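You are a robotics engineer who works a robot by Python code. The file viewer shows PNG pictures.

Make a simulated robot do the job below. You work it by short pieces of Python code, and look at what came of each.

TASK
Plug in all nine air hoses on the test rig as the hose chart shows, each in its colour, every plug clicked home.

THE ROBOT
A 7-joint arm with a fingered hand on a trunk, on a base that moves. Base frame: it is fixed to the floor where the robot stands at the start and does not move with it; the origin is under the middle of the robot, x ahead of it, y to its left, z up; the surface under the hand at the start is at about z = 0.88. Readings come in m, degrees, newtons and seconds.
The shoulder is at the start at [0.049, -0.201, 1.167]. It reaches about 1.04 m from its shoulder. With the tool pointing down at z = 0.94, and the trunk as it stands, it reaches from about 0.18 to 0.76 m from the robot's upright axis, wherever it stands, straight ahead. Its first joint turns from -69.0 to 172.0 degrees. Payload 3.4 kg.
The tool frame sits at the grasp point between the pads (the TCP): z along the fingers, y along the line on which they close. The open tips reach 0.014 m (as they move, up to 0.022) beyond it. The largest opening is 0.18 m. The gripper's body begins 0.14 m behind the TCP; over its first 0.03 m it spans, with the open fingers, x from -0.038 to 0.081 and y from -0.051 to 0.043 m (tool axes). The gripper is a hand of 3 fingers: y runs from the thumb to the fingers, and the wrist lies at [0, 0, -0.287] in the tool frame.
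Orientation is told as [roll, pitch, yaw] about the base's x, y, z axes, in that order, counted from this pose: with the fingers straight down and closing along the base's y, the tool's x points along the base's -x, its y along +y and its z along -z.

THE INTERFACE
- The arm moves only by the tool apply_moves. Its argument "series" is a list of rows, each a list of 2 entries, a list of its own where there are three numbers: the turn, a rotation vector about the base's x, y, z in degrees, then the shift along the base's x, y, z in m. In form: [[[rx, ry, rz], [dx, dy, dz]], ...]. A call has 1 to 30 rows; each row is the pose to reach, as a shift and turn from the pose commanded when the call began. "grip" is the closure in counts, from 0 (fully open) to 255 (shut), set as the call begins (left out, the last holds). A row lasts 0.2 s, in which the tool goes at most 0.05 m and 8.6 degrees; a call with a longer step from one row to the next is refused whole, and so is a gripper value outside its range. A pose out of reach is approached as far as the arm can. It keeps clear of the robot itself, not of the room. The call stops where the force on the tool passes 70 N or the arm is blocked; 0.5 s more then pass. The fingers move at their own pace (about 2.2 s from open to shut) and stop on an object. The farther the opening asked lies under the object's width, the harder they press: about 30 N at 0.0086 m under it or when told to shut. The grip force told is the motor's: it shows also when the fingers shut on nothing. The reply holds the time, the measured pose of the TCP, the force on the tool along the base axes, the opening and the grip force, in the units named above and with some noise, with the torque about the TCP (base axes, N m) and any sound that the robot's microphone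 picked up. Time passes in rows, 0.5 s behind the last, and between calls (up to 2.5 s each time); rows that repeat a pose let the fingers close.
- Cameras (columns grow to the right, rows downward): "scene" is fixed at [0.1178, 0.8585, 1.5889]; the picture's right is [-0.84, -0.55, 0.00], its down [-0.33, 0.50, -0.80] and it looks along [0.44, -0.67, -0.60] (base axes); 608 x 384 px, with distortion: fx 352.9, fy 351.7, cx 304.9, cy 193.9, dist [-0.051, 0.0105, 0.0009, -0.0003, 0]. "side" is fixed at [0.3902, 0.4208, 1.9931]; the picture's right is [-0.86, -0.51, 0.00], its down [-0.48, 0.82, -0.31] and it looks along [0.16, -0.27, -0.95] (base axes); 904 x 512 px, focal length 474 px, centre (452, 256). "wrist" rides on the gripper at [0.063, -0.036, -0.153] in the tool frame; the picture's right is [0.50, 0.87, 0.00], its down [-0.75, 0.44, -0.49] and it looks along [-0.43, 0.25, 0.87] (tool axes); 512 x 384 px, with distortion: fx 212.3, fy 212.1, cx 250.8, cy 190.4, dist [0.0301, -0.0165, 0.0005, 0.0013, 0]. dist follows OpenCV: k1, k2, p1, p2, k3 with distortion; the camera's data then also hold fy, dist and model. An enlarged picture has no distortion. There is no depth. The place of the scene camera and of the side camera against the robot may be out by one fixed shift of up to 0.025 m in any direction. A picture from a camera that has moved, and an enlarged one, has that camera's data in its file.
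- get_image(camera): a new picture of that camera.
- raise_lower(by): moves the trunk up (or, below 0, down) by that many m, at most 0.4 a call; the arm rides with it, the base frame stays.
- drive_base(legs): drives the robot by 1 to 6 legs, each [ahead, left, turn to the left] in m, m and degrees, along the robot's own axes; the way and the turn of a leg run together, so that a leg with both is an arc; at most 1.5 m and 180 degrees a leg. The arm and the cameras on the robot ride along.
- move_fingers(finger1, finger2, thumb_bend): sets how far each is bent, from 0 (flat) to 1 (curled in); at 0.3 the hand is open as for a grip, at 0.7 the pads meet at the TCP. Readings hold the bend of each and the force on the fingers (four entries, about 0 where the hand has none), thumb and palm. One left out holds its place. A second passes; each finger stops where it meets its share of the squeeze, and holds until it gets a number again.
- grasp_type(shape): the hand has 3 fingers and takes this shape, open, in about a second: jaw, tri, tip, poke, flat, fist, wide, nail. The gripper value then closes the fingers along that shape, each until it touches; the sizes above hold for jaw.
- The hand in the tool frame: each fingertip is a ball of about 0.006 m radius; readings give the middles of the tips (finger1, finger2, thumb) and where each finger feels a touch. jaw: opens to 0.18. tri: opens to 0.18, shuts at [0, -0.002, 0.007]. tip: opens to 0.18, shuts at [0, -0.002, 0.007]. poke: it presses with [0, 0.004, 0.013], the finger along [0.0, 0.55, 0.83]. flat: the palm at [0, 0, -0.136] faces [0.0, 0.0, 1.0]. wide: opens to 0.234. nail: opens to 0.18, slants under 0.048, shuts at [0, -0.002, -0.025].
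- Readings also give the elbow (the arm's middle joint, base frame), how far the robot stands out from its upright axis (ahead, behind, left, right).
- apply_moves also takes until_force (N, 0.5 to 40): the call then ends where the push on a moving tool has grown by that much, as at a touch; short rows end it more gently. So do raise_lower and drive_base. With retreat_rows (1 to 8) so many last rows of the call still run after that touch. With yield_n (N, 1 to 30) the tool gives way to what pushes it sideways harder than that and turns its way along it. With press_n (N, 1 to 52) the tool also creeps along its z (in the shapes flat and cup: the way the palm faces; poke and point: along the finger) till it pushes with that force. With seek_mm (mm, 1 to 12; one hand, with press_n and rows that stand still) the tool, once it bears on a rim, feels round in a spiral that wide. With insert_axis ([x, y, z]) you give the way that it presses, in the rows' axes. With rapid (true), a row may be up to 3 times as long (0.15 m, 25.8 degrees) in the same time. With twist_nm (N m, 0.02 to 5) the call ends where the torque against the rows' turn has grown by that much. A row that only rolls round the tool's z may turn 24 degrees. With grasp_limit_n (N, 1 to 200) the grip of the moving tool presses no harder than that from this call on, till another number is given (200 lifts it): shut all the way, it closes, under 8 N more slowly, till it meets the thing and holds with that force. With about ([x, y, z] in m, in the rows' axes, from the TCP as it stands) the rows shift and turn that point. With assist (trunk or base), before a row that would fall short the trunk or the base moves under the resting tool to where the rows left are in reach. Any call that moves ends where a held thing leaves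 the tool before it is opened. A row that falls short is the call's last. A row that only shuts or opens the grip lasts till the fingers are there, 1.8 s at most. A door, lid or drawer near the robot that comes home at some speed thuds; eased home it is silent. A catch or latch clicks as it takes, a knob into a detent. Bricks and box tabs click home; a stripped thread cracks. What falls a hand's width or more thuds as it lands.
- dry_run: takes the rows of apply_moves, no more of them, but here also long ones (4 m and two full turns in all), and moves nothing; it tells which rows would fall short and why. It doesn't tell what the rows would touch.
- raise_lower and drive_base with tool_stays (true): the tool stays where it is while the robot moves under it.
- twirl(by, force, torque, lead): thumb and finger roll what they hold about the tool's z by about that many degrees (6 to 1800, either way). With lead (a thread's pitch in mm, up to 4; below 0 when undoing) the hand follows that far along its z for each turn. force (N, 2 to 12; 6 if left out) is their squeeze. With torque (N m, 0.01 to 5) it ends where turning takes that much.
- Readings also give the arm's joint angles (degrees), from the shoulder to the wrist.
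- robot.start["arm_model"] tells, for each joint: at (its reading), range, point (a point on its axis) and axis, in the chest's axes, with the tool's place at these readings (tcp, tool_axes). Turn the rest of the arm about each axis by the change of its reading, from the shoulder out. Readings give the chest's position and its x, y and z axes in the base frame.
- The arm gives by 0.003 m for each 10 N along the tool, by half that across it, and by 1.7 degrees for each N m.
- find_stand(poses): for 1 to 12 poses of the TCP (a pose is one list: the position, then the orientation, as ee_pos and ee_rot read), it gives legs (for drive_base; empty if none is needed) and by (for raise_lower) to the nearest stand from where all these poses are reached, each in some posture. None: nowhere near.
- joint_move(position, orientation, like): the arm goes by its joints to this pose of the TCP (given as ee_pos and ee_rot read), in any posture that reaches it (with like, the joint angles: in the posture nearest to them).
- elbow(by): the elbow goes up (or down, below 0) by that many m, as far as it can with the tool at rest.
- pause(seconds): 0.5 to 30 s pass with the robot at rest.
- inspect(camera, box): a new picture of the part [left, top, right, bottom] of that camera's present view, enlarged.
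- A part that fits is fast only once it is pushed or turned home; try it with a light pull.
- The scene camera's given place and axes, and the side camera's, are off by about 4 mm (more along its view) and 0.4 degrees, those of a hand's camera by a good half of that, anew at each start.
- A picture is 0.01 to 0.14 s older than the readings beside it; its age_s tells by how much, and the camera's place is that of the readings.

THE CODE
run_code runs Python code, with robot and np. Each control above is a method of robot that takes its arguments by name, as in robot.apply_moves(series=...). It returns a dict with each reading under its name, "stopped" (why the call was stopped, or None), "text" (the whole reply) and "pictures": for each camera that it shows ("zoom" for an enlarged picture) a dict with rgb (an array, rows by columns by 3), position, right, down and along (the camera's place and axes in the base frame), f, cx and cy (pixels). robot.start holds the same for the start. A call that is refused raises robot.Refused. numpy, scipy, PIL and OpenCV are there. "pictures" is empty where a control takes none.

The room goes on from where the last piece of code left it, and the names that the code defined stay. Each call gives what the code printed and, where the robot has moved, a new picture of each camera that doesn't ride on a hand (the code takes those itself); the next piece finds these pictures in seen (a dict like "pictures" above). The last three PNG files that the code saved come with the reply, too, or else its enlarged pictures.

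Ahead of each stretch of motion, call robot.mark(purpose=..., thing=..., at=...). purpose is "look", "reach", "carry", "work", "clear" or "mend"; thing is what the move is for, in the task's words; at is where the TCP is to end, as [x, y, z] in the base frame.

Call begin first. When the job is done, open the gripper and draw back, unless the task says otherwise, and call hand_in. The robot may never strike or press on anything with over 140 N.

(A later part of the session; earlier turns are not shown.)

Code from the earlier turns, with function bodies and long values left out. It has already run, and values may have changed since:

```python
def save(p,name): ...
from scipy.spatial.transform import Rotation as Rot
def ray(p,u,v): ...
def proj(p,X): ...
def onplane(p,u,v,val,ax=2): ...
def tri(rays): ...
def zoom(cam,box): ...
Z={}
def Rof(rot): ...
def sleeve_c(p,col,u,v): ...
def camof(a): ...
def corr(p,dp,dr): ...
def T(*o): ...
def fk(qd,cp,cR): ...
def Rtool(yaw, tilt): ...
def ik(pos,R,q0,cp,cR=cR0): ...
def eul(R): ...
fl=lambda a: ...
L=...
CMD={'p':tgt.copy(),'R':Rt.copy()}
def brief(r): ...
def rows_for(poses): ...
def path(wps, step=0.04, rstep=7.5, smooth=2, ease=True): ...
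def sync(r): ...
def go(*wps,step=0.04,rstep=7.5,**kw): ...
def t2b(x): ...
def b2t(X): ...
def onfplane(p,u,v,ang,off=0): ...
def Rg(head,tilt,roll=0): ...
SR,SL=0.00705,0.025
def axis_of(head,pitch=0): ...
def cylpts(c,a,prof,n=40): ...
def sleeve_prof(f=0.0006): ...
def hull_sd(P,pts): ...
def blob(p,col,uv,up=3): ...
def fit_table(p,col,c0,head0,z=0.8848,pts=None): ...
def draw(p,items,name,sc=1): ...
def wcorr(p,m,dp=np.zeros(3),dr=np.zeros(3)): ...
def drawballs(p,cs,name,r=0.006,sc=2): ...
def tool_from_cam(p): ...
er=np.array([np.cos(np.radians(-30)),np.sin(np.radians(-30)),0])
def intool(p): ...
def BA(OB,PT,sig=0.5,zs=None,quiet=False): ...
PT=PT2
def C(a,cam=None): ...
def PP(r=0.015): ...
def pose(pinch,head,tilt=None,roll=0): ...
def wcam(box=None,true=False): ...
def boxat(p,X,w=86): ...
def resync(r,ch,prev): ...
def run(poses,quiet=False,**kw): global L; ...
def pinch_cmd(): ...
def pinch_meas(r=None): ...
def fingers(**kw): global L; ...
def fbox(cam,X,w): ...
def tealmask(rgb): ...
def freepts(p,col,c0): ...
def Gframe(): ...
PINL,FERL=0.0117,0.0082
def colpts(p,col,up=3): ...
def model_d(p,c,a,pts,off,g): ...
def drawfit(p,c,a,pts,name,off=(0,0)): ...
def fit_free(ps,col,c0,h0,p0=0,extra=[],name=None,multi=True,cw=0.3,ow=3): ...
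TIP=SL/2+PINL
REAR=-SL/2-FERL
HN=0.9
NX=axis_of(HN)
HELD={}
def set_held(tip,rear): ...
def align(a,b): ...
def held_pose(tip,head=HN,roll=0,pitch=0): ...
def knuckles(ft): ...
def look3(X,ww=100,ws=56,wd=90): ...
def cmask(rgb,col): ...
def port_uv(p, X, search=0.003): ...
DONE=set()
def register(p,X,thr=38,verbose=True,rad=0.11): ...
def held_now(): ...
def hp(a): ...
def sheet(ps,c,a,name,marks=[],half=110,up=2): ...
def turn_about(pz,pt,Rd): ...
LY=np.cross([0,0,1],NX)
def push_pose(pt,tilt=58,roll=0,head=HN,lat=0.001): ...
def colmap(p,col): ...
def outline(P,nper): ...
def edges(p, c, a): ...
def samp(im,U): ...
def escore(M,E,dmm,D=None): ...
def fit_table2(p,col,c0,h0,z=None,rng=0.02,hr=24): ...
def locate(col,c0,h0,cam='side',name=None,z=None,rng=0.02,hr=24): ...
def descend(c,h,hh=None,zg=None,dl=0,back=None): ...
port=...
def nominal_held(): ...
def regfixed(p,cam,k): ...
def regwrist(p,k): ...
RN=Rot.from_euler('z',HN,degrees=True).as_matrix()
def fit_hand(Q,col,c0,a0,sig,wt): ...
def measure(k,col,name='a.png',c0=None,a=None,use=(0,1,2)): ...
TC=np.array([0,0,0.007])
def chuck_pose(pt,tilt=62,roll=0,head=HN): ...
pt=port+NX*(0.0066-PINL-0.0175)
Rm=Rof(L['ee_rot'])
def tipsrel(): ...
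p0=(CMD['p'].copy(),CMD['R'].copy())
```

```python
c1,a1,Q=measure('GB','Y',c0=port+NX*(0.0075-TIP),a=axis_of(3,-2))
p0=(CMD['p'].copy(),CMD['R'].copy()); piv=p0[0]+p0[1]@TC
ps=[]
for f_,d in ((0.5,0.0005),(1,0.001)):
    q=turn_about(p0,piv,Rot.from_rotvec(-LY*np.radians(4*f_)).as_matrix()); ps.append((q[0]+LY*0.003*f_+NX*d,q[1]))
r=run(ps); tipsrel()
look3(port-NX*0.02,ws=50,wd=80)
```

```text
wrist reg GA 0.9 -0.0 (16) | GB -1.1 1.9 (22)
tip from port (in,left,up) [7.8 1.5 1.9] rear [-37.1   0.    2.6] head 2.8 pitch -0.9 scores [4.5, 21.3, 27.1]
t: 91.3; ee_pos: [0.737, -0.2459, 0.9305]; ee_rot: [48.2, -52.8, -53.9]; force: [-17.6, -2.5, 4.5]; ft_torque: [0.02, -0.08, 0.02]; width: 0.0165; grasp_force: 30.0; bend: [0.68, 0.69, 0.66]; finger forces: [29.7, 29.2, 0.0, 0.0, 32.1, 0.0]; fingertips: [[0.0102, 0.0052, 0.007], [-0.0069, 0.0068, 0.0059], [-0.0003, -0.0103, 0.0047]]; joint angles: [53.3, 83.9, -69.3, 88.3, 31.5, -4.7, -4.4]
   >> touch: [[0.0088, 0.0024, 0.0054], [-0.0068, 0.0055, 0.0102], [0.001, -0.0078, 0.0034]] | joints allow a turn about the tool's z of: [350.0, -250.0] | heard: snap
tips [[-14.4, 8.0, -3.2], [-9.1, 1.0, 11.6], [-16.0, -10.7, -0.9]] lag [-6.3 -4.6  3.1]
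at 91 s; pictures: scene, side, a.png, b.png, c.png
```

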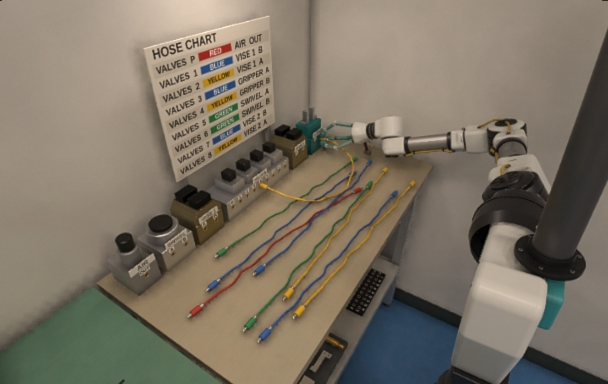

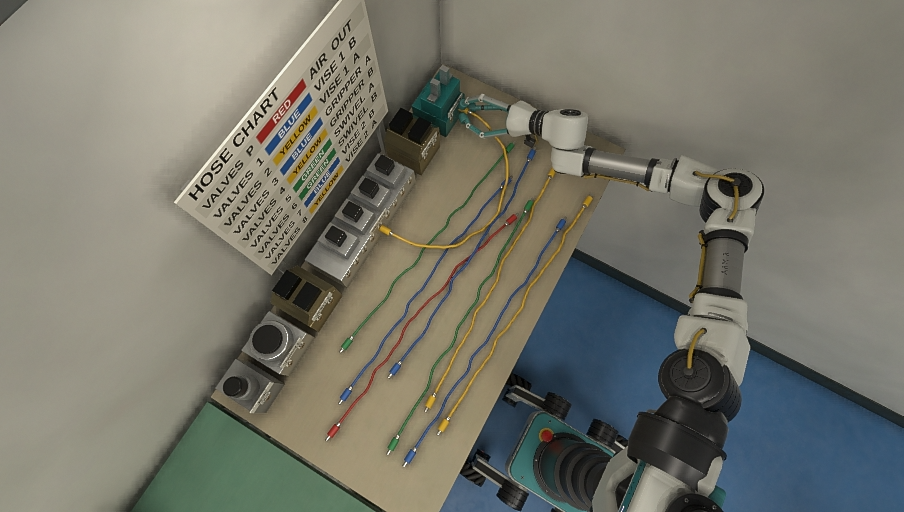

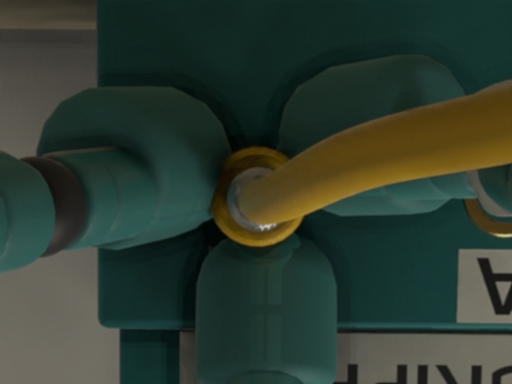

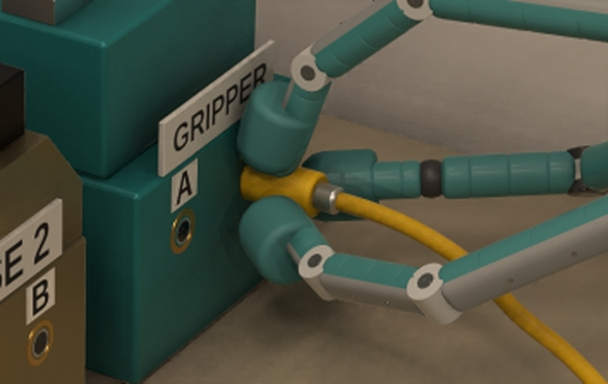

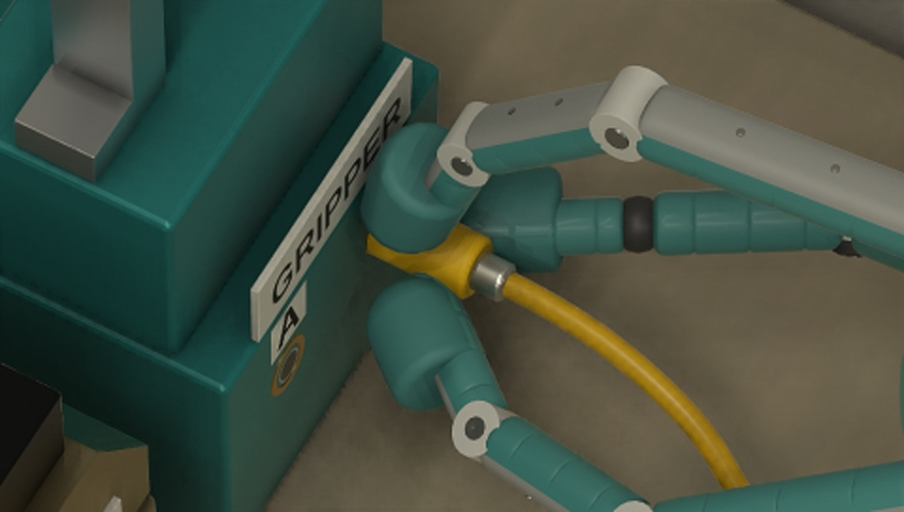

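```python
p0=(CMD['p'].copy(),CMD['R'].copy()); lag=np.array(L['ee_pos'])-CMD['p']
base=p0[0]+lag*[1,0.8,0.6]
r=run([(p0[0]+lag*0.6*[1,0.8,0.6],p0[1]),(base-NX*0.002,p0[1]),(base-NX*0.005,p0[1])]); tipsrel()
Z['scN']=zoom('scene',fbox('scene',port-NX*0.02,50)); save(Z['scN'],'a.png')
DONE.add('GB')
c,h,_=locate('G',PT['G1L'],82,'side',name='b.png')
c2,h2,_=locate('G',PT['G1L'],82,'scene',name='c.png')
```

```text
t: 92.5; ee_pos: [0.7345, -0.2451, 0.9291]; ee_rot: [48.4, -52.7, -53.9]; force: [3.1, -1.4, 0.3]; ft_torque: [-0.02, -0.04, -0.02]; width: 0.0157; grasp_force: 30.6; bend: [0.68, 0.69, 0.66]; finger forces: [23.2, 19.1, 0.0, 0.0, 23.4, 0.0]; fingertips: [[0.0102, 0.0052, 0.007], [-0.0074, 0.0069, 0.0059], [0.0002, -0.0107, 0.0055]]; joint angles: [49.6, 84.7, -65.9, 88.7, 28.8, -3.9, -1.8]
   >> touch: [[0.0089, 0.004, 0.0062], [-0.0062, 0.0044, 0.0087], [0.0004, -0.0085, 0.0052]] | joints allow a turn about the tool's z of: [350.0, -250.0]
tips [[-16.9, 8.9, -4.6], [-11.4, 1.6, 10.7], [-18.0, -9.9, -3.2]] lag [ 2.5 -0.  -0.2]
side centre [0.6722 0.4115 0.8878] d [-4.5  1.1] head 84.6 score 56.9
scene centre [0.6725 0.4112 0.8878] d [-4.2  0.9] head 84.8 score 61.1
at 92 s; pictures: scene, side, a.png, b.png, c.png
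```

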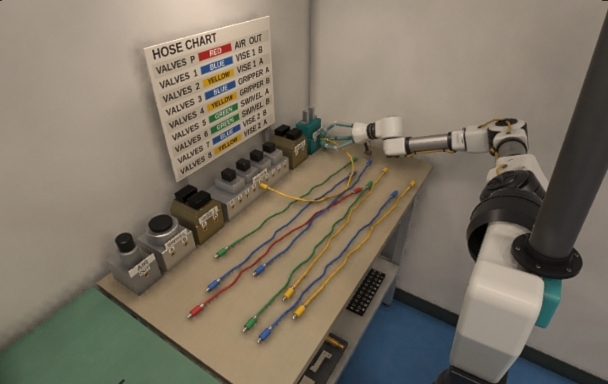

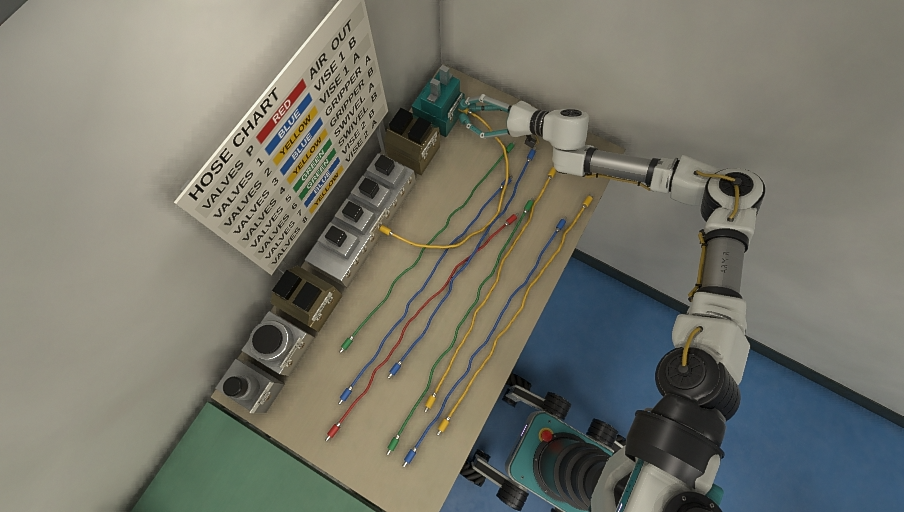

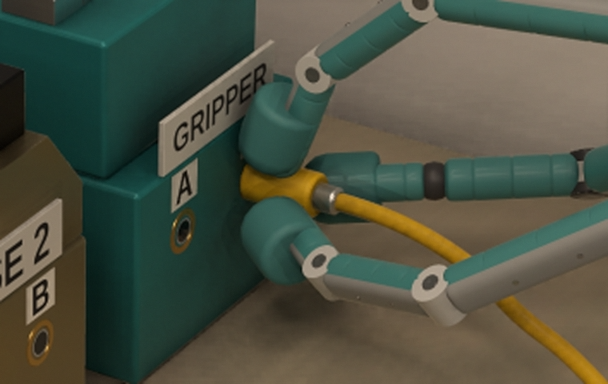

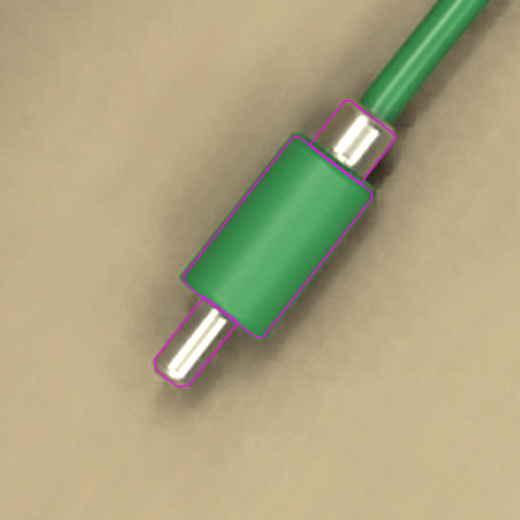

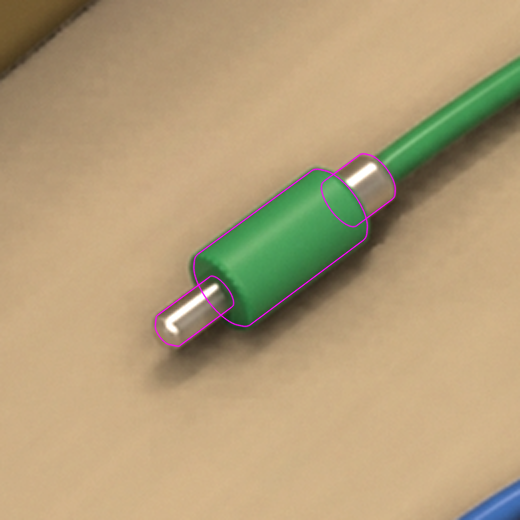

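```python
r=run([(base-NX*0.008,p0[1])]); tipsrel()
GO=219; TILT=52
robot.mark(purpose='clear',thing='yellow hose plug in GRIPPER B',at=fl(base+[-0.02,0,0.05]))
b0=base-NX*0.003
r=run([(b0,p0[1]),(b0-NX*0.002,p0[1]),turn_about((b0+[-0.006,0,0.008],p0[1]),b0,Rot.from_rotvec(LY*np.radians(4)).as_matrix()),turn_about((b0+[-0.014,0,0.028],p0[1]),b0,Rot.from_rotvec(LY*np.radians(10)).as_matrix())],grip=GO)
c=(c+c2)/2; h=(h+h2)/2; BACK=0.0075; col='G'
g=c-axis_of(h)*BACK
robot.mark(purpose='reach',thing='green hose plug',at=fl(pose(g,h)[0]))
def hover(c,h): return pose(c-axis_of(h)*(BACK+0.01)+[0,0,0.04],h)
ps=path([pose([0.68,-0.15,1.0],8),pose([0.66,0.2,1.0],55),hover(c,h)],step=0.045)
print(robot.dry_run(series=rows_for(ps))['text'])
r=run(ps); print(r['elbow'])
c2,h2,_=locate(col,c,h,'wrist',name='a.png',rng=0.005,hr=8)
Z['sc_a']=zoom('scene',[290,110,390,190]); save(Z['sc_a'],'b.png')
```

```text
t: 93.2; ee_pos: [0.734, -0.2448, 0.9293]; ee_rot: [48.5, -52.7, -54.3]; force: [9.2, -2.5, -0.5]; ft_torque: [-0.04, -0.11, -0.01]; width: 0.0156; grasp_force: 30.2; bend: [0.68, 0.69, 0.66]; finger forces: [28.4, 24.3, 0.1, 0.1, 28.9, 0.0]; fingertips: [[0.0112, 0.0061, 0.0071], [-0.0074, 0.0069, 0.0059], [-0.0004, -0.0098, 0.0049]]; joint angles: [46.9, 84.8, -63.2, 88.8, 26.8, -3.7, 0.0]
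   >> touch: [[0.0078, 0.0037, 0.0063], [-0.0061, 0.0049, 0.0092], [0.0018, -0.0078, 0.0055]] | joints allow a turn about the tool's z of: [360.0, -250.0]
tips [[-17.4, 10.4, -4.8], [-11.9, 1.9, 10.9], [-18.7, -9.1, -1.9]] lag [5.  0.3 0. ]
t: 95.3; ee_pos: [0.7263, -0.2448, 0.9592]; ee_rot: [36.4, -46.3, -44.9]; force: [-0.6, 0.0, 0.1]; ft_torque: [0.02, 0.01, 0.0]; width: 0.0241; grasp_force: 0.1; bend: [0.65, 0.65, 0.65]; finger forces: [0.0, 0.1, 0.0, 0.0, 0.0, 0.0]; fingertips: [[0.0154, 0.0087, 0.0068], [-0.0151, 0.0092, 0.0074], [0.0, -0.0154, 0.006]]; joint angles: [51.1, 84.3, -50.9, 94.2, 71.5, -30.0, -43.8]
   >> joints allow a turn about the tool's z of: [220.0, -120.0]
every row is in reach
fingertips at the last pose, as now bent (base frame): [[0.655, 0.395, 0.926], [0.672, 0.41, 0.947], [0.685, 0.392, 0.928]]
t: 100.1; ee_pos: [0.6723, 0.3946, 0.9389]; ee_rot: [32.4, -43.3, 41.7]; force: [0.0, -0.9, 0.2]; ft_torque: [0.01, 0.01, 0.02]; width: 0.0245; grasp_force: 0.0; bend: [0.64, 0.64, 0.65]; finger forces: [0.0, 0.1, 0.1, 0.0, 0.0, 0.0]; fingertips: [[0.0154, 0.0087, 0.0068], [-0.0161, 0.0088, 0.0072], [-0.0009, -0.0184, 0.0069]]; joint angles: [68.8, 38.3, -54.8, 97.5, 100.0, -66.1, -96.6]
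   >> joints allow a turn about the tool's z of: [300.0, -70.0]
[0.3529, -0.0356, 1.0418]
wrist centre [0.6723 0.4082 0.8878] d [-0.1 -3.2] head 84.9 score 63.8
at 100 s; pictures: scene, side, a.png, b.png
```

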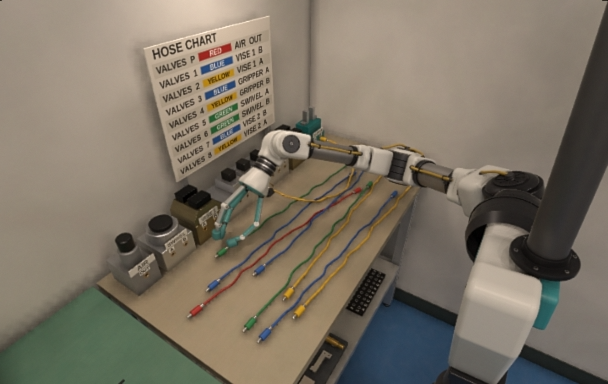

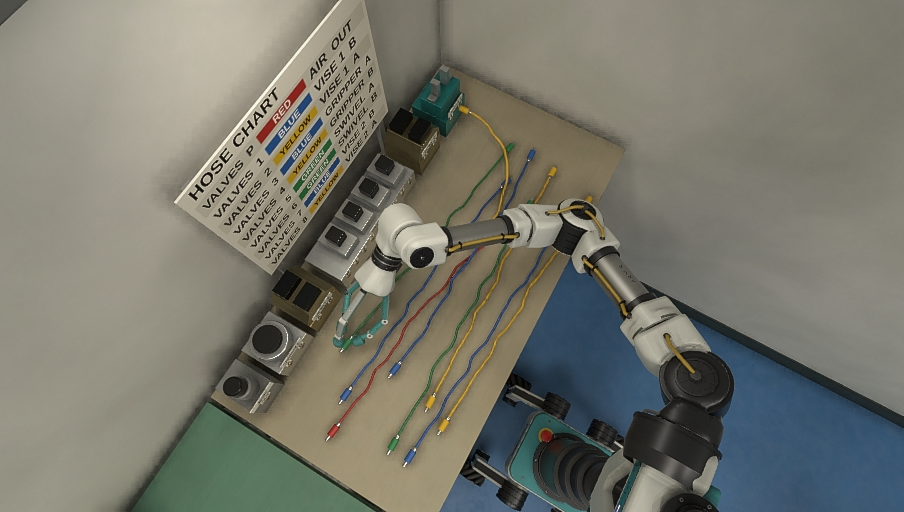

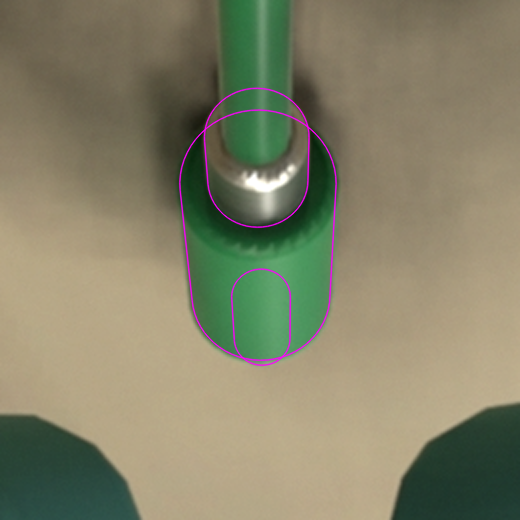

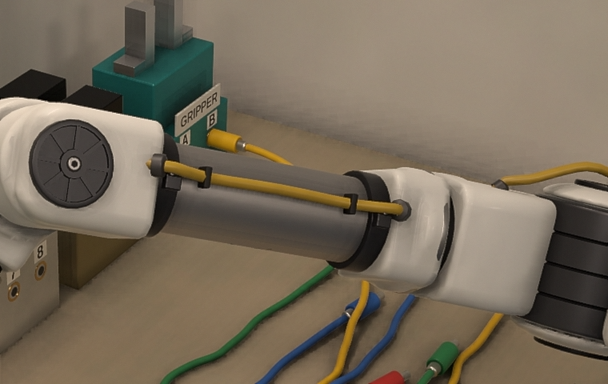

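```python
def fuse(c,h,c2,h2,wa=0.25,wl=0.6):
    a=axis_of(h); l=axis_of(h+90); d=c2-c
    return c+a*(d@a)*wa+l*(d@l)*wl,(h+h2)/2
cf,hf=fuse(c,h,c2,h2)
def descend(c,h,hh=None,zg=0.8872,dl=0,back=None,uf=9):
    hh=h if hh is None else hh
    g=c-axis_of(h)*(BACK if back is None else back)+axis_of(h+90)*dl; g[2]=zg
    g0=pinch_cmd(); d=g0-g
    run([pose(g+d*[0.55,0.55,0.82],hh),pose(g+d*[0.15,0.15,0]+[0,0,max(0.02,d[2]*0.55)],hh),pose(g+[0,0,0.014],hh)],quiet=True)
    r=run([pose(g+[0,0,dz],hh) for dz in (0.009,0.004,0.001,0)],until_force=uf); print('pinch err',np.round((pinch_meas()-g)*1000,1))
    return r
r=descend(cf,hf)
Z['wN']=wcam([208,130,294,195]); save(Z['wN'],'a.png')
p0=(CMD['p'].copy(),CMD['R'].copy())
r=run([p0],grip=255)
Z['wN']=wcam([208,130,294,195]); save(Z['wN'],'b.png')
Z['scN']=zoom('scene',fbox('scene',cf,50)); save(Z['scN'],'c.png')
```

```text
t: 102.3; ee_pos: [0.6737, 0.403, 0.899]; ee_rot: [32.3, -43.6, 42.0]; force: [0.7, 0.1, 4.0]; ft_torque: [0.03, -0.06, 0.01]; width: 0.0248; grasp_force: 0.0; bend: [0.65, 0.64, 0.65]; finger forces: [1.1, 0.1, 0.0, 0.1, 3.4, 0.0]; fingertips: [[0.0167, 0.0107, 0.0076], [-0.0161, 0.0088, 0.0072], [0.0002, -0.0176, 0.0075]]; joint angles: [65.6, 36.9, -55.7, 95.9, 97.9, -63.8, -99.3]
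   >> touch: [[0.0178, 0.0056, 0.0149], -, [0.0042, -0.0189, 0.0136]] | joints allow a turn about the tool's z of: [310.0, -70.0]
pinch err [2.2 0.8 1.6]
t: 103.1; ee_pos: [0.6726, 0.4009, 0.8979]; ee_rot: [32.3, -43.3, 42.0]; force: [-0.2, 1.3, 3.7]; ft_torque: [0.0, -0.05, 0.0]; width: 0.0171; grasp_force: 0.0; bend: [0.66, 0.68, 0.66]; finger forces: [1.3, 0.0, 0.0, 0.0, 3.0, 0.0]; fingertips: [[0.0131, 0.0078, 0.0073], [-0.009, 0.0063, 0.0069], [-0.0002, -0.0146, 0.0068]]; joint angles: [65.5, 37.0, -55.7, 95.8, 98.0, -63.8, -99.5]
   >> mean force: [0.61, -0.03, 3.35] | touch: [[0.012, 0.0042, 0.0092], -, [0.0027, -0.0144, 0.0117]] | joints allow a turn about the tool's z of: [310.0, -70.0]
at 103 s; pictures: scene, side, a.png, b.png, c.png
```

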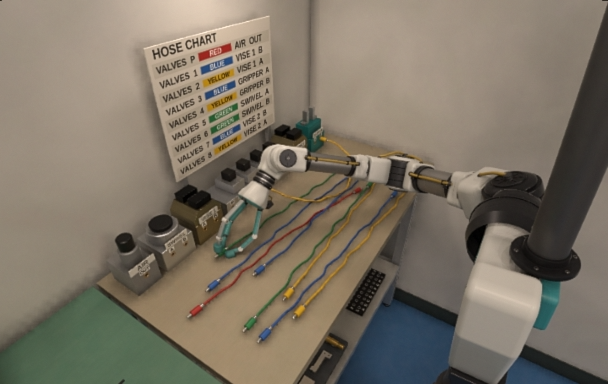

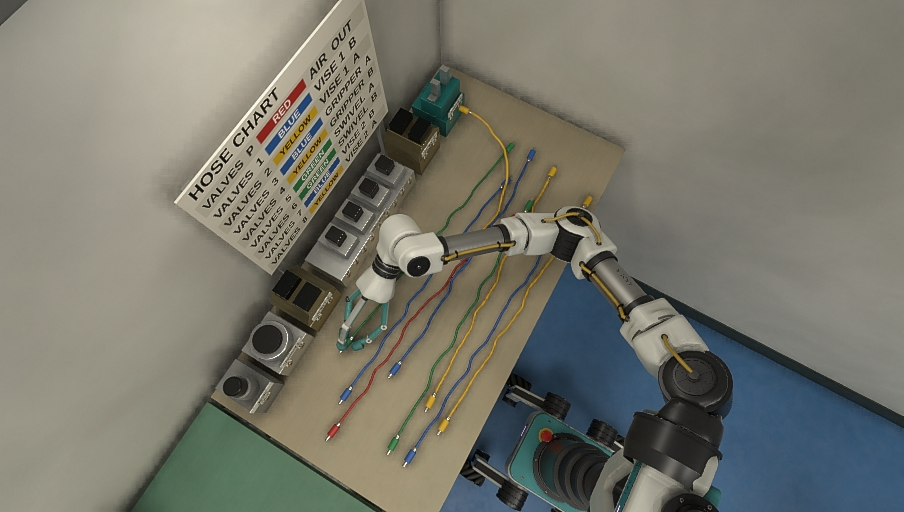

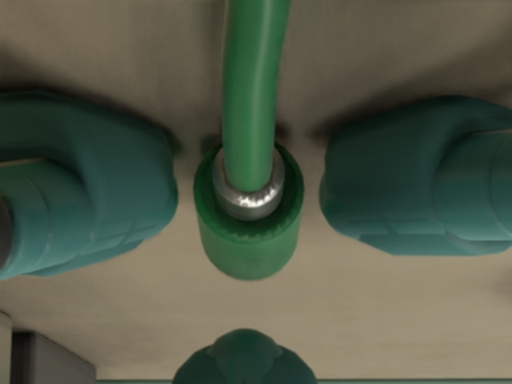

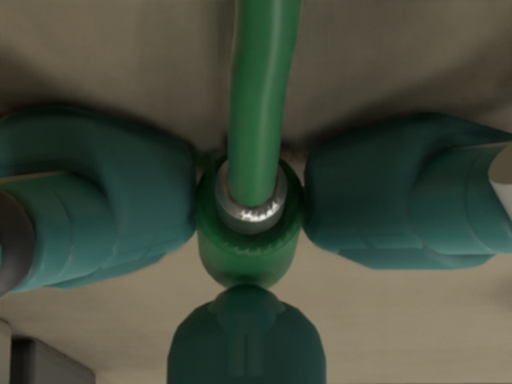

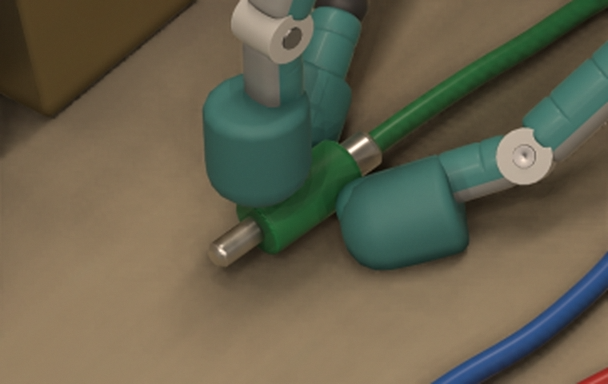

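```python
r=run([p0]*2)
Z['wN']=wcam([208,130,294,195]); save(Z['wN'],'b.png')
Z['scN']=zoom('scene',fbox('scene',cf,50)); save(Z['scN'],'c.png')
```

```text
t: 104.1; ee_pos: [0.6723, 0.4008, 0.898]; ee_rot: [32.4, -43.4, 41.8]; force: [-0.2, -0.4, 5.4]; ft_torque: [0.02, 0.0, -0.01]; width: 0.0112; grasp_force: 0.2; bend: [0.73, 0.71, 0.67]; finger forces: [0.0, 0.0, 0.0, 0.1, 0.1, 0.0]; fingertips: [[-0.0055, 0.0058, 0.0023], [-0.0062, -0.0033, 0.005], [-0.0004, -0.0081, 0.0047]]; joint angles: [65.5, 37.0, -55.7, 95.8, 98.0, -63.8, -99.4]
   >> mean force: [0.46, 0.14, 3.76] | joints allow a turn about the tool's z of: [310.0, -70.0]
at 105 s; pictures: scene, side, b.png, c.png
```

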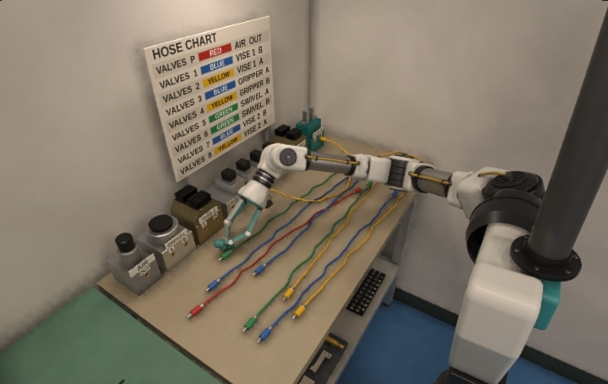

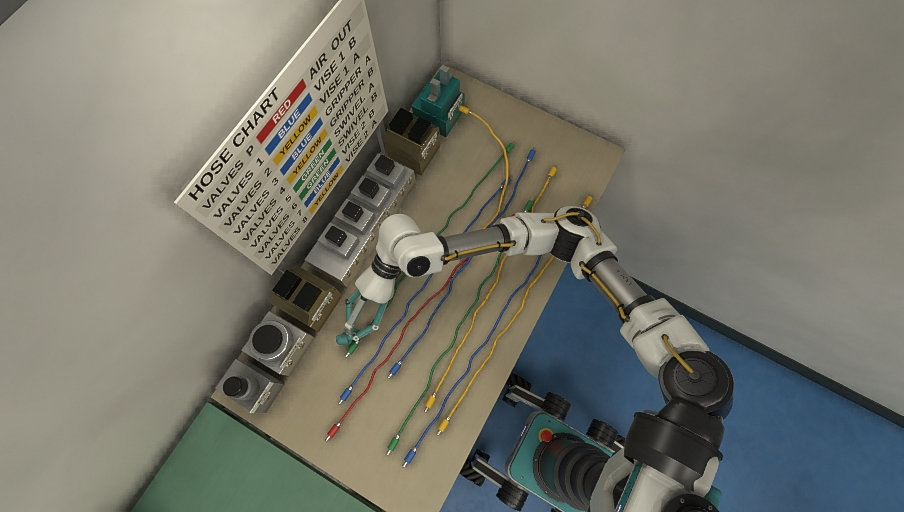

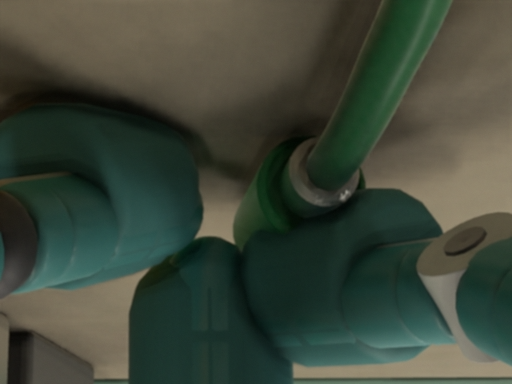

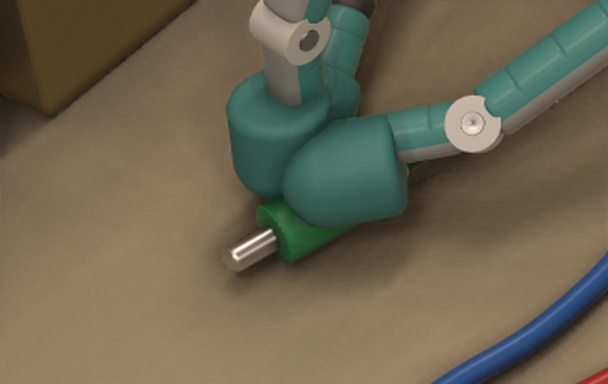

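```python
robot.mark(purpose='mend',thing='green hose plug',at=fl(CMD['p']))
TILT=50; GO=229; GC=219; BACK=SL/2+0.0055; ZG=0.8876
c,h,_=locate(col,cf+[-0.009,0.005,0],92,'scene',rng=0.008,hr=16)
g0=pinch_cmd()
def hover(c,h,dz=0.034): return pose(c-axis_of(h)*(BACK+0.008)+[0,0,dz],h)
r=go(pose(g0+[0,-0.001,0.012],hf),hover(c,h,0.03),step=0.012,grip=GO)
c,h,_=locate(col,c,h,'side',name='a.png',rng=0.01)
c2,h2,_=locate(col,c,h,'wrist',name='b.png',rng=0.005,hr=8)
```

```text
scene centre [0.6561 0.4126 0.8878] d [-7.3 -3. ] head 84.8 score 55.1
t: 106.5; ee_pos: [0.6542, 0.3865, 0.927]; ee_rot: [30.9, -41.8, 42.8]; force: [-0.3, 0.3, -0.5]; ft_torque: [0.0, 0.03, 0.01]; width: 0.0174; grasp_force: 0.1; bend: [0.66, 0.66, 0.66]; finger forces: [0.0, 0.0, 0.0, 0.1, 0.0, 0.0]; fingertips: [[0.0136, 0.0082, 0.0087], [-0.0123, 0.0068, 0.0069], [0.0005, -0.0157, 0.0085]]; joint angles: [67.4, 40.2, -54.8, 101.2, 98.3, -66.5, -94.5]
   >> joints allow a turn about the tool's z of: [270.0, -70.0]
side centre [0.6427 0.4135 0.8878] d [-13.4   0.9] head 90.2 score 56.7
wrist centre [0.6432 0.4129 0.8878] d [ 0.5 -0.7] head 90.2 score 44.8
at 107 s; pictures: scene, side, a.png, b.png
```

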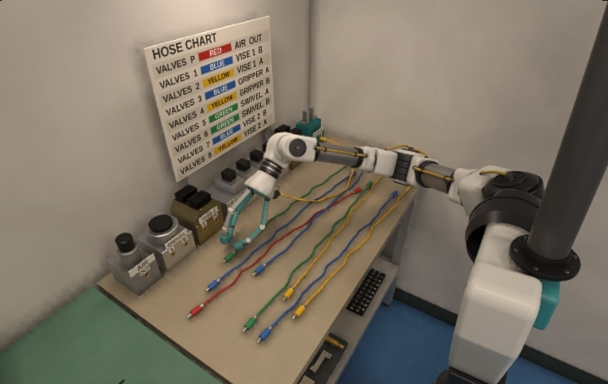

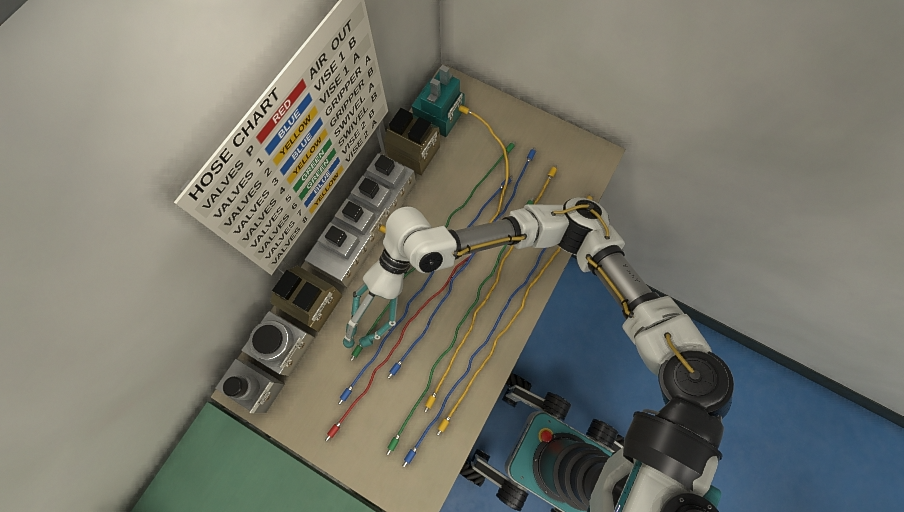

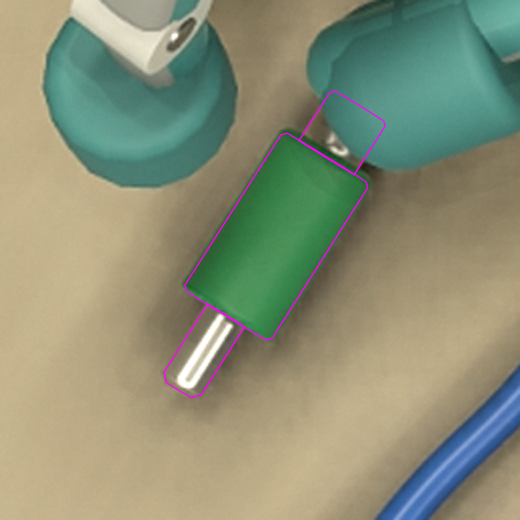

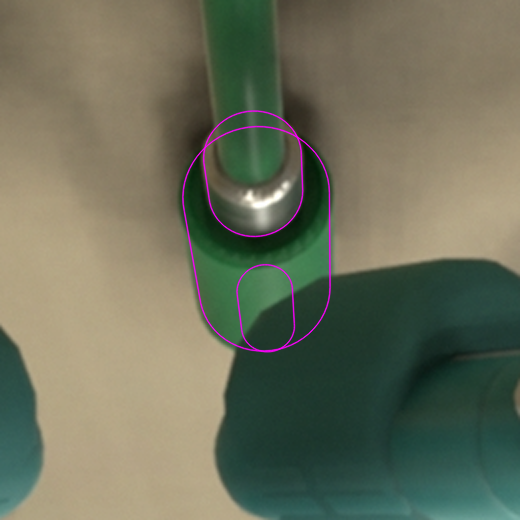

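```python
def pinch():
    r=fingers(finger1=0.688,thumb_bend=0.695)
    ft=np.array(r['fingertips']); d=np.linalg.norm(ft[0]-ft[2])*1000; ff=r['finger forces']
    ok=min(ff[0],ff[4])>1.8 and 16.3<d<21.5 and abs((ft[0]-ft[2])@er)<0.005
    print('pinch: tips %.1f mm apart, offset %.1f'%(d,(ft[0]-ft[2])@er*1000),'OK' if ok else 'NOT OK'); return ok
def nominal_held():
    G=Rg(0,TILT).T; HELD['a']=G@axis_of(0,0); HELD['tip']=PP()+G@np.array([0.0437,0.001,0.0005])
cf,hf=fuse(c,h,c2,h2)
robot.mark(purpose='reach',thing='green hose plug',at=fl(pose(cf-axis_of(hf)*BACK,hf)[0]))
r=descend(cf,hf,zg=ZG,uf=4)
ok=pinch(); Z['wN']=wcam([208,130,294,195]); save(Z['wN'],'p.png')
if ok:
    k='SWA'; port=PT[k]; nominal_held()
    robot.mark(purpose='carry',thing='green hose plug to SWIVEL A',at=fl(held_pose(port)[0]))
    r=go(pose(pinch_cmd()+[0,0.004,0.025],hf),held_pose([0.675,0.50,0.955],55),held_pose(port+[-0.04,0.003,0.012],8),held_pose(port-NX*0.018),step=0.025,rstep=7)
    if not r['stopped']:
        look3(port-NX*0.035); c1,a1,Q=measure(k,col)
```

```text
t: 108.7; ee_pos: [0.645, 0.3955, 0.8973]; ee_rot: [30.8, -41.8, 48.0]; force: [-1.1, 0.4, 1.0]; ft_torque: [0.01, -0.02, -0.03]; width: 0.0174; grasp_force: 0.0; bend: [0.66, 0.66, 0.66]; finger forces: [0.2, 0.0, 0.0, 0.0, 1.9, 0.0]; fingertips: [[0.0136, 0.0082, 0.0087], [-0.0123, 0.0068, 0.0069], [0.0006, -0.015, 0.007]]; joint angles: [65.9, 38.3, -55.8, 97.8, 100.7, -67.8, -102.1]
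   >> touch: [[0.0139, 0.0057, 0.015], -, [0.0038, -0.016, 0.0146]] | joints allow a turn about the tool's z of: [310.0, -70.0]
pinch err [ 1.9  0.7 -0.5]
t: 110.0; ee_pos: [0.6447, 0.3958, 0.8969]; ee_rot: [30.8, -41.8, 48.0]; force: [0.0, 0.9, 0.8]; ft_torque: [-0.04, -0.01, 0.03]; width: 0.0033; grasp_force: 3.7; bend: [0.7, 0.66, 0.64]; finger forces: [3.4, 0.0, 0.0, 0.0, 4.7, 0.1]; fingertips: [[0.0102, -0.0024, 0.0038], [-0.0123, 0.0068, 0.0069], [0.0001, -0.0174, 0.0062]]; joint angles: [65.9, 38.3, -55.8, 97.8, 100.7, -67.9, -102.1]
   >> mean force: [0.0, -0.08, 0.83] | touch: [[0.0069, -0.0054, 0.0049], -, [0.0022, -0.014, 0.0074]]
pinch: tips 18.2 mm apart, offset 1.2 OK
t: 113.7; ee_pos: [0.681, 0.5054, 0.9354]; ee_rot: [30.8, -42.0, -40.9]; force: [0.2, 0.4, -0.8]; ft_torque: [0.01, 0.01, 0.01]; width: 0.0031; grasp_force: 3.8; bend: [0.7, 0.66, 0.63]; finger forces: [3.9, 0.0, 0.0, 0.0, 3.5, 0.1]; fingertips: [[0.0092, -0.0039, 0.0041], [-0.0123, 0.0068, 0.0069], [0.0002, -0.0192, 0.0059]]; joint angles: [64.2, 5.5, -74.8, 104.7, 9.7, -101.2, 16.0]
   >> touch: [[0.0061, -0.0059, 0.0044], -, [0.0036, -0.0148, 0.005]] | joints allow a turn about the tool's z of: [200.0, -250.0]
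  wrist reg SWA -0.1 -0.7 (15) | SWB -0.2 0.0 (74)
tip from port (in,left,up) [-23.9  -0.5   3.9] rear [-67.7  -9.2  -1. ] head 12.2 pitch 6.3 scores [26.2, 33.2, 22.4]
at 114 s; pictures: scene, side, b.png, c.png, a.png
```

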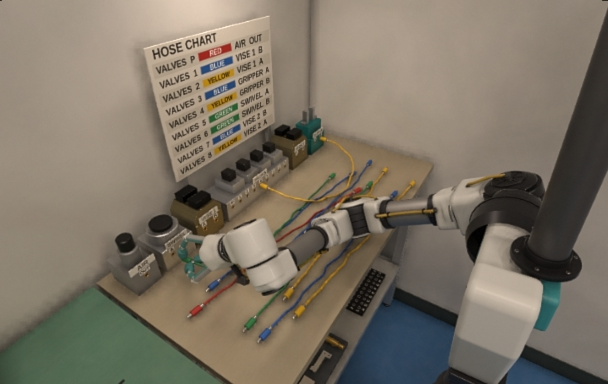

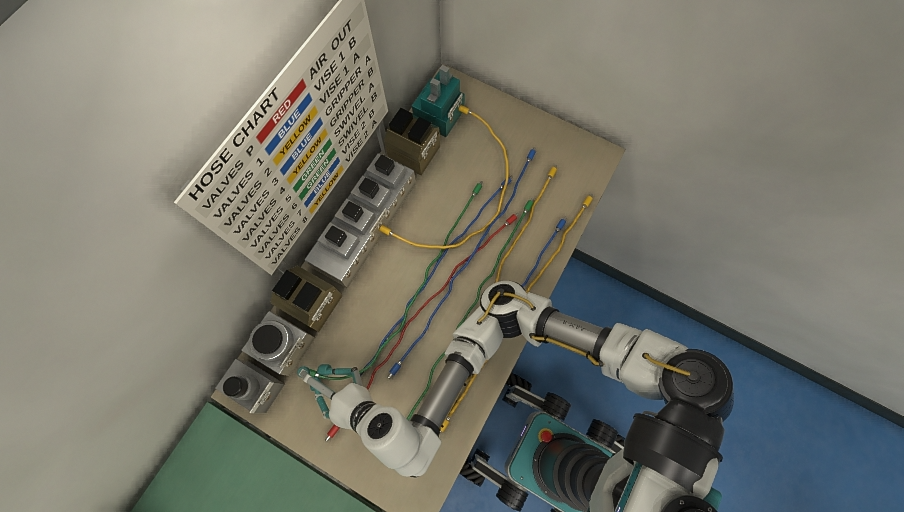

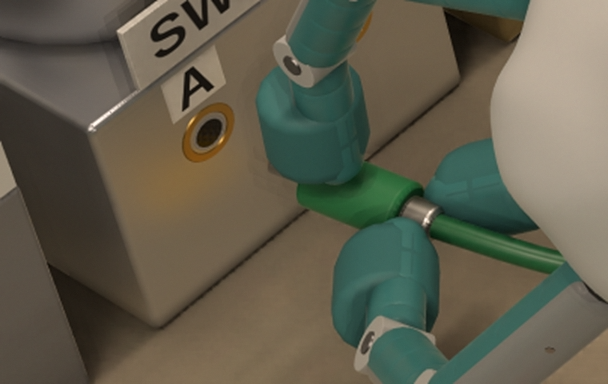

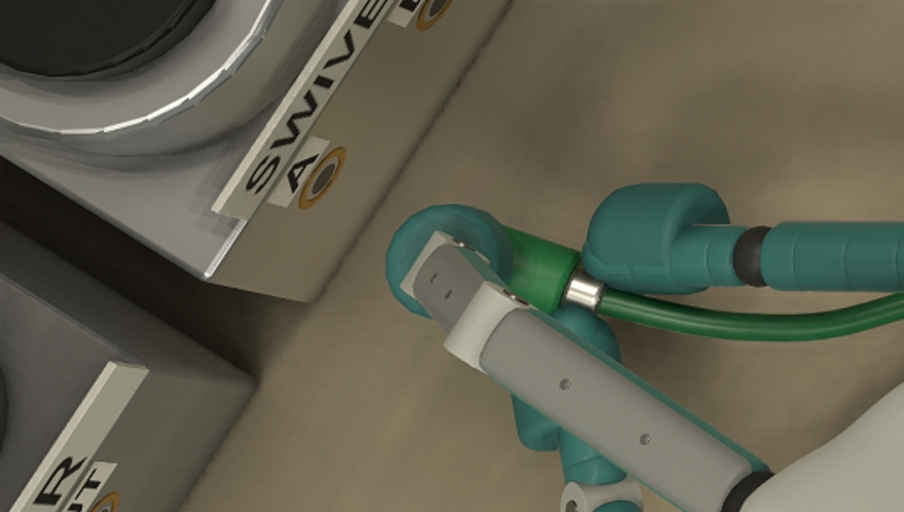

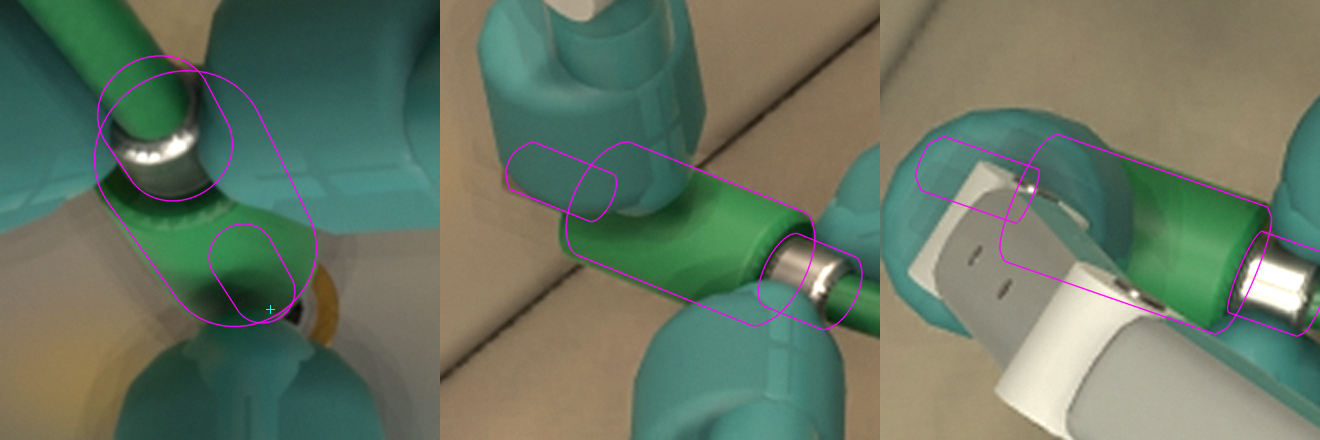

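```python
c1,a1,Q=measure(k,col,c0=c1+a1*0.0015,a=a1)
set_held(c1+a1*TIP,c1+a1*REAR)
r=go(held_pose(port-NX*0.010),step=0.006,rstep=4)
look3(port-NX*0.03); c1,a1,Q=measure(k,col)
```

```text
wrist reg SWA -0.1 -0.7 (15) | SWB -0.2 0.0 (74)
tip from port (in,left,up) [-23.9  -0.5   4. ] rear [-67.7  -9.2  -1. ] head 12.2 pitch 6.4 scores [26.3, 32.6, 22.5]
len 44.9 head 12.2 pitch 6.4 | in hand: tip [37.8  0.5  4.5] skew 11.3 nose 6.4
t: 115.3; ee_pos: [0.6971, 0.5153, 0.9358]; ee_rot: [24.5, -37.2, -48.3]; force: [-0.1, 0.0, 0.2]; ft_torque: [0.01, 0.01, 0.03]; width: 0.0031; grasp_force: 3.4; bend: [0.7, 0.66, 0.63]; finger forces: [4.0, 0.1, 0.1, 0.0, 3.5, 0.0]; fingertips: [[0.0092, -0.0039, 0.0041], [-0.0123, 0.0068, 0.0069], [0.0002, -0.0192, 0.0059]]; joint angles: [67.1, -3.7, -70.8, 91.3, 14.1, -108.3, 19.7]
   >> touch: [[0.0061, -0.0059, 0.0044], -, [0.0028, -0.0151, 0.0048]] | joints allow a turn about the tool's z of: [180.0, -230.0]
  wrist reg SWA 0.7 -0.7 (12) | SWB 0.8 -0.0 (78)
tip from port (in,left,up) [-9.6  0.8  1.6] rear [-54.5   1.2   0.1] head 0.4 pitch 2.0 scores [26.1, 7.7, 25.0]
at 115 s; pictures: scene, side, b.png, c.png, a.png
```

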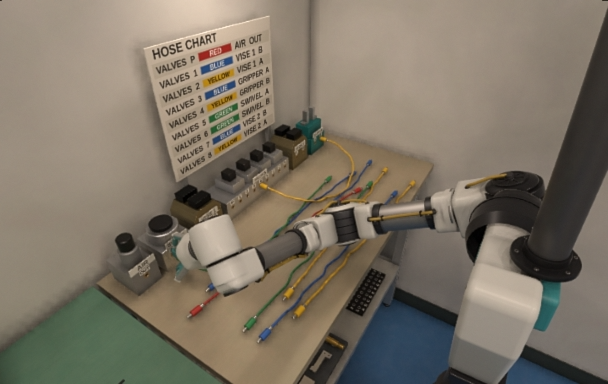

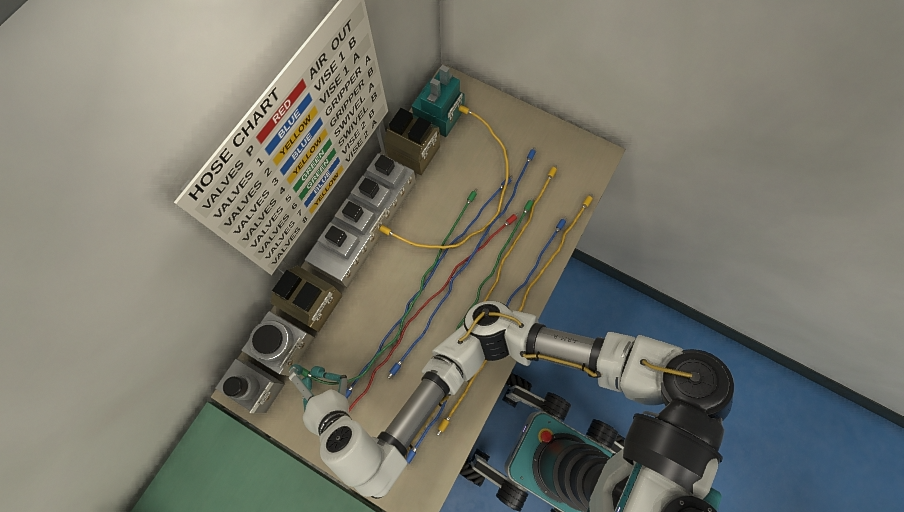

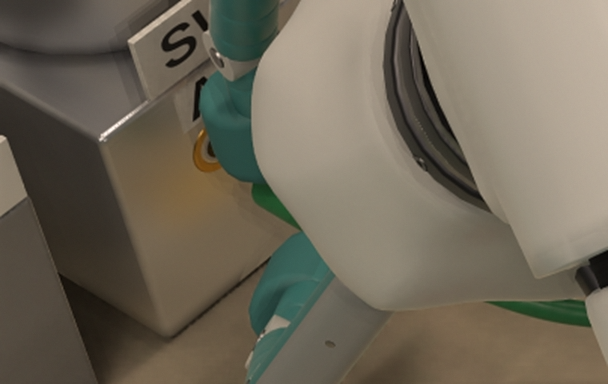

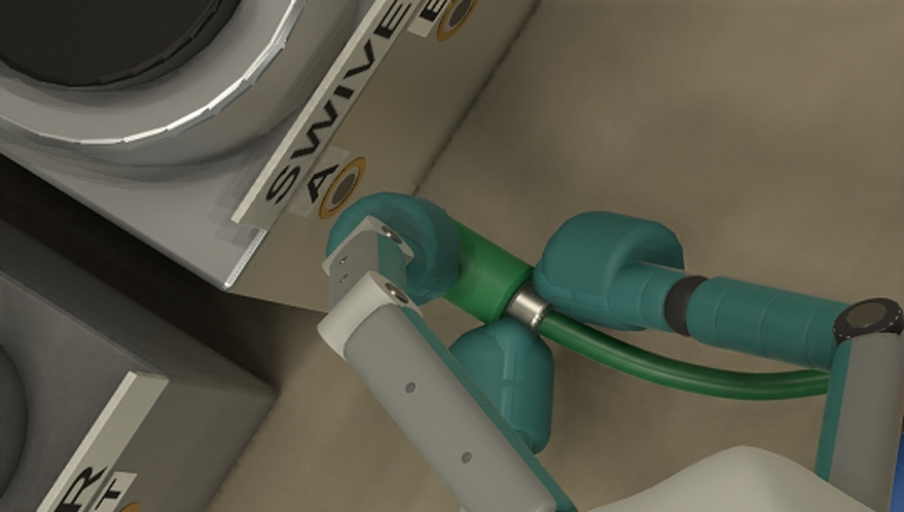

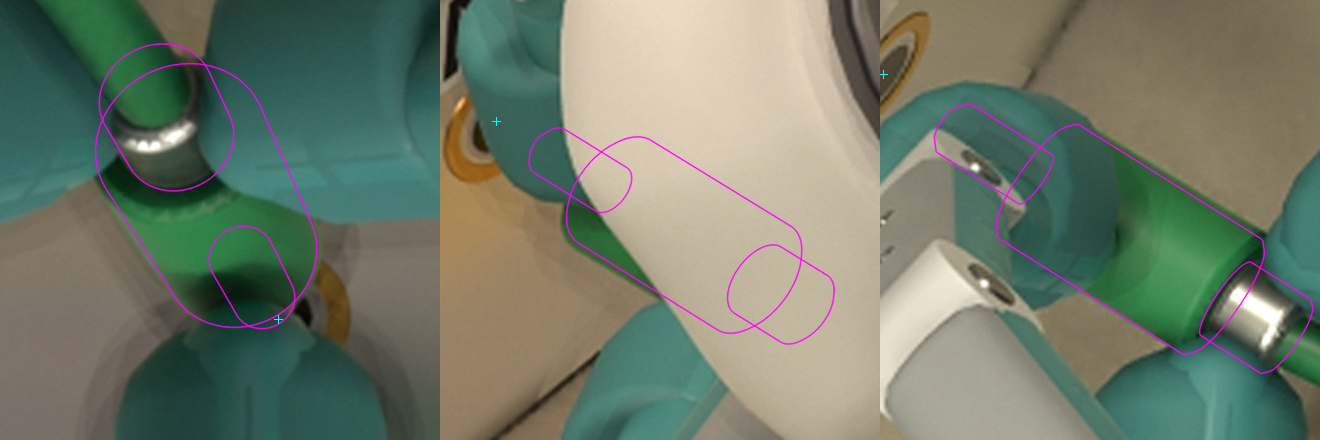

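```python
def update_held(c1,a1,w=0.75):
    tip,a=held_now(); t=tip+(c1+a1*TIP-tip)*w; a=a+(a1-a)*w; a/=np.linalg.norm(a); set_held(t,t-a*0.0449)
def start_pin(k,roll=0,depth=0.0115,uf=7):
    global port
    port=PT[k]; d0=(held_now()[0]-port)@NX
    ds=[d for d in (-0.012,-0.007,-0.003,0.001,0.005,0.0085) if d>d0+0.002]+[depth]
    r=run([held_pose(port+NX*d,roll=roll) for d in ds],until_force=uf); tipsrel()
    look3(port-NX*0.02,ws=50,wd=80)
    return measure(k,col,c0=port+NX*(0.0055-TIP),a=axis_of(HN,2))
update_held(c1,a1)
robot.mark(purpose='work',thing='green hose plug into SWIVEL A',at=fl(held_pose(port+NX*PINL)[0]))
c1,a1,Q=start_pin(k)
```

```text
len 44.9 head 0.5 pitch 1.5 | in hand: tip [37.8  1.1  5.7] skew 10.9 nose 7.8
t: 116.9; ee_pos: [0.7151, 0.5156, 0.9351]; ee_rot: [23.1, -36.2, -46.9]; force: [-6.4, -0.3, 0.3]; ft_torque: [0.0, 0.07, -0.05]; width: 0.0029; grasp_force: 5.2; bend: [0.71, 0.66, 0.63]; finger forces: [5.0, 0.0, 0.0, 0.0, 4.8, 0.0]; fingertips: [[0.0102, -0.0065, 0.0021], [-0.0123, 0.0068, 0.0069], [0.0005, -0.0207, 0.0059]]; joint angles: [68.5, -4.3, -69.5, 87.3, 16.3, -105.7, 17.3]
   >> touch: [[0.0072, -0.0077, 0.0048], -, [0.0017, -0.0168, 0.006]] | joints allow a turn about the tool's z of: [180.0, -230.0]
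tips [[-35.9, 8.1, 0.4], [-13.5, 4.5, 14.3], [-35.6, -9.4, -1.2]] lag [-2.9  1.3  0.3]
  wrist reg SWA -1.3 2.5 (10) | SWB -0.9 0.1 (65)
tip from port (in,left,up) [ 5.2 -0.1  0.5] rear [-39.7  -0.8  -0.7] head 1.8 pitch 1.5 scores [24.3, 2.2, 34.2]
at 117 s; pictures: scene, side, b.png, c.png, a.png
```

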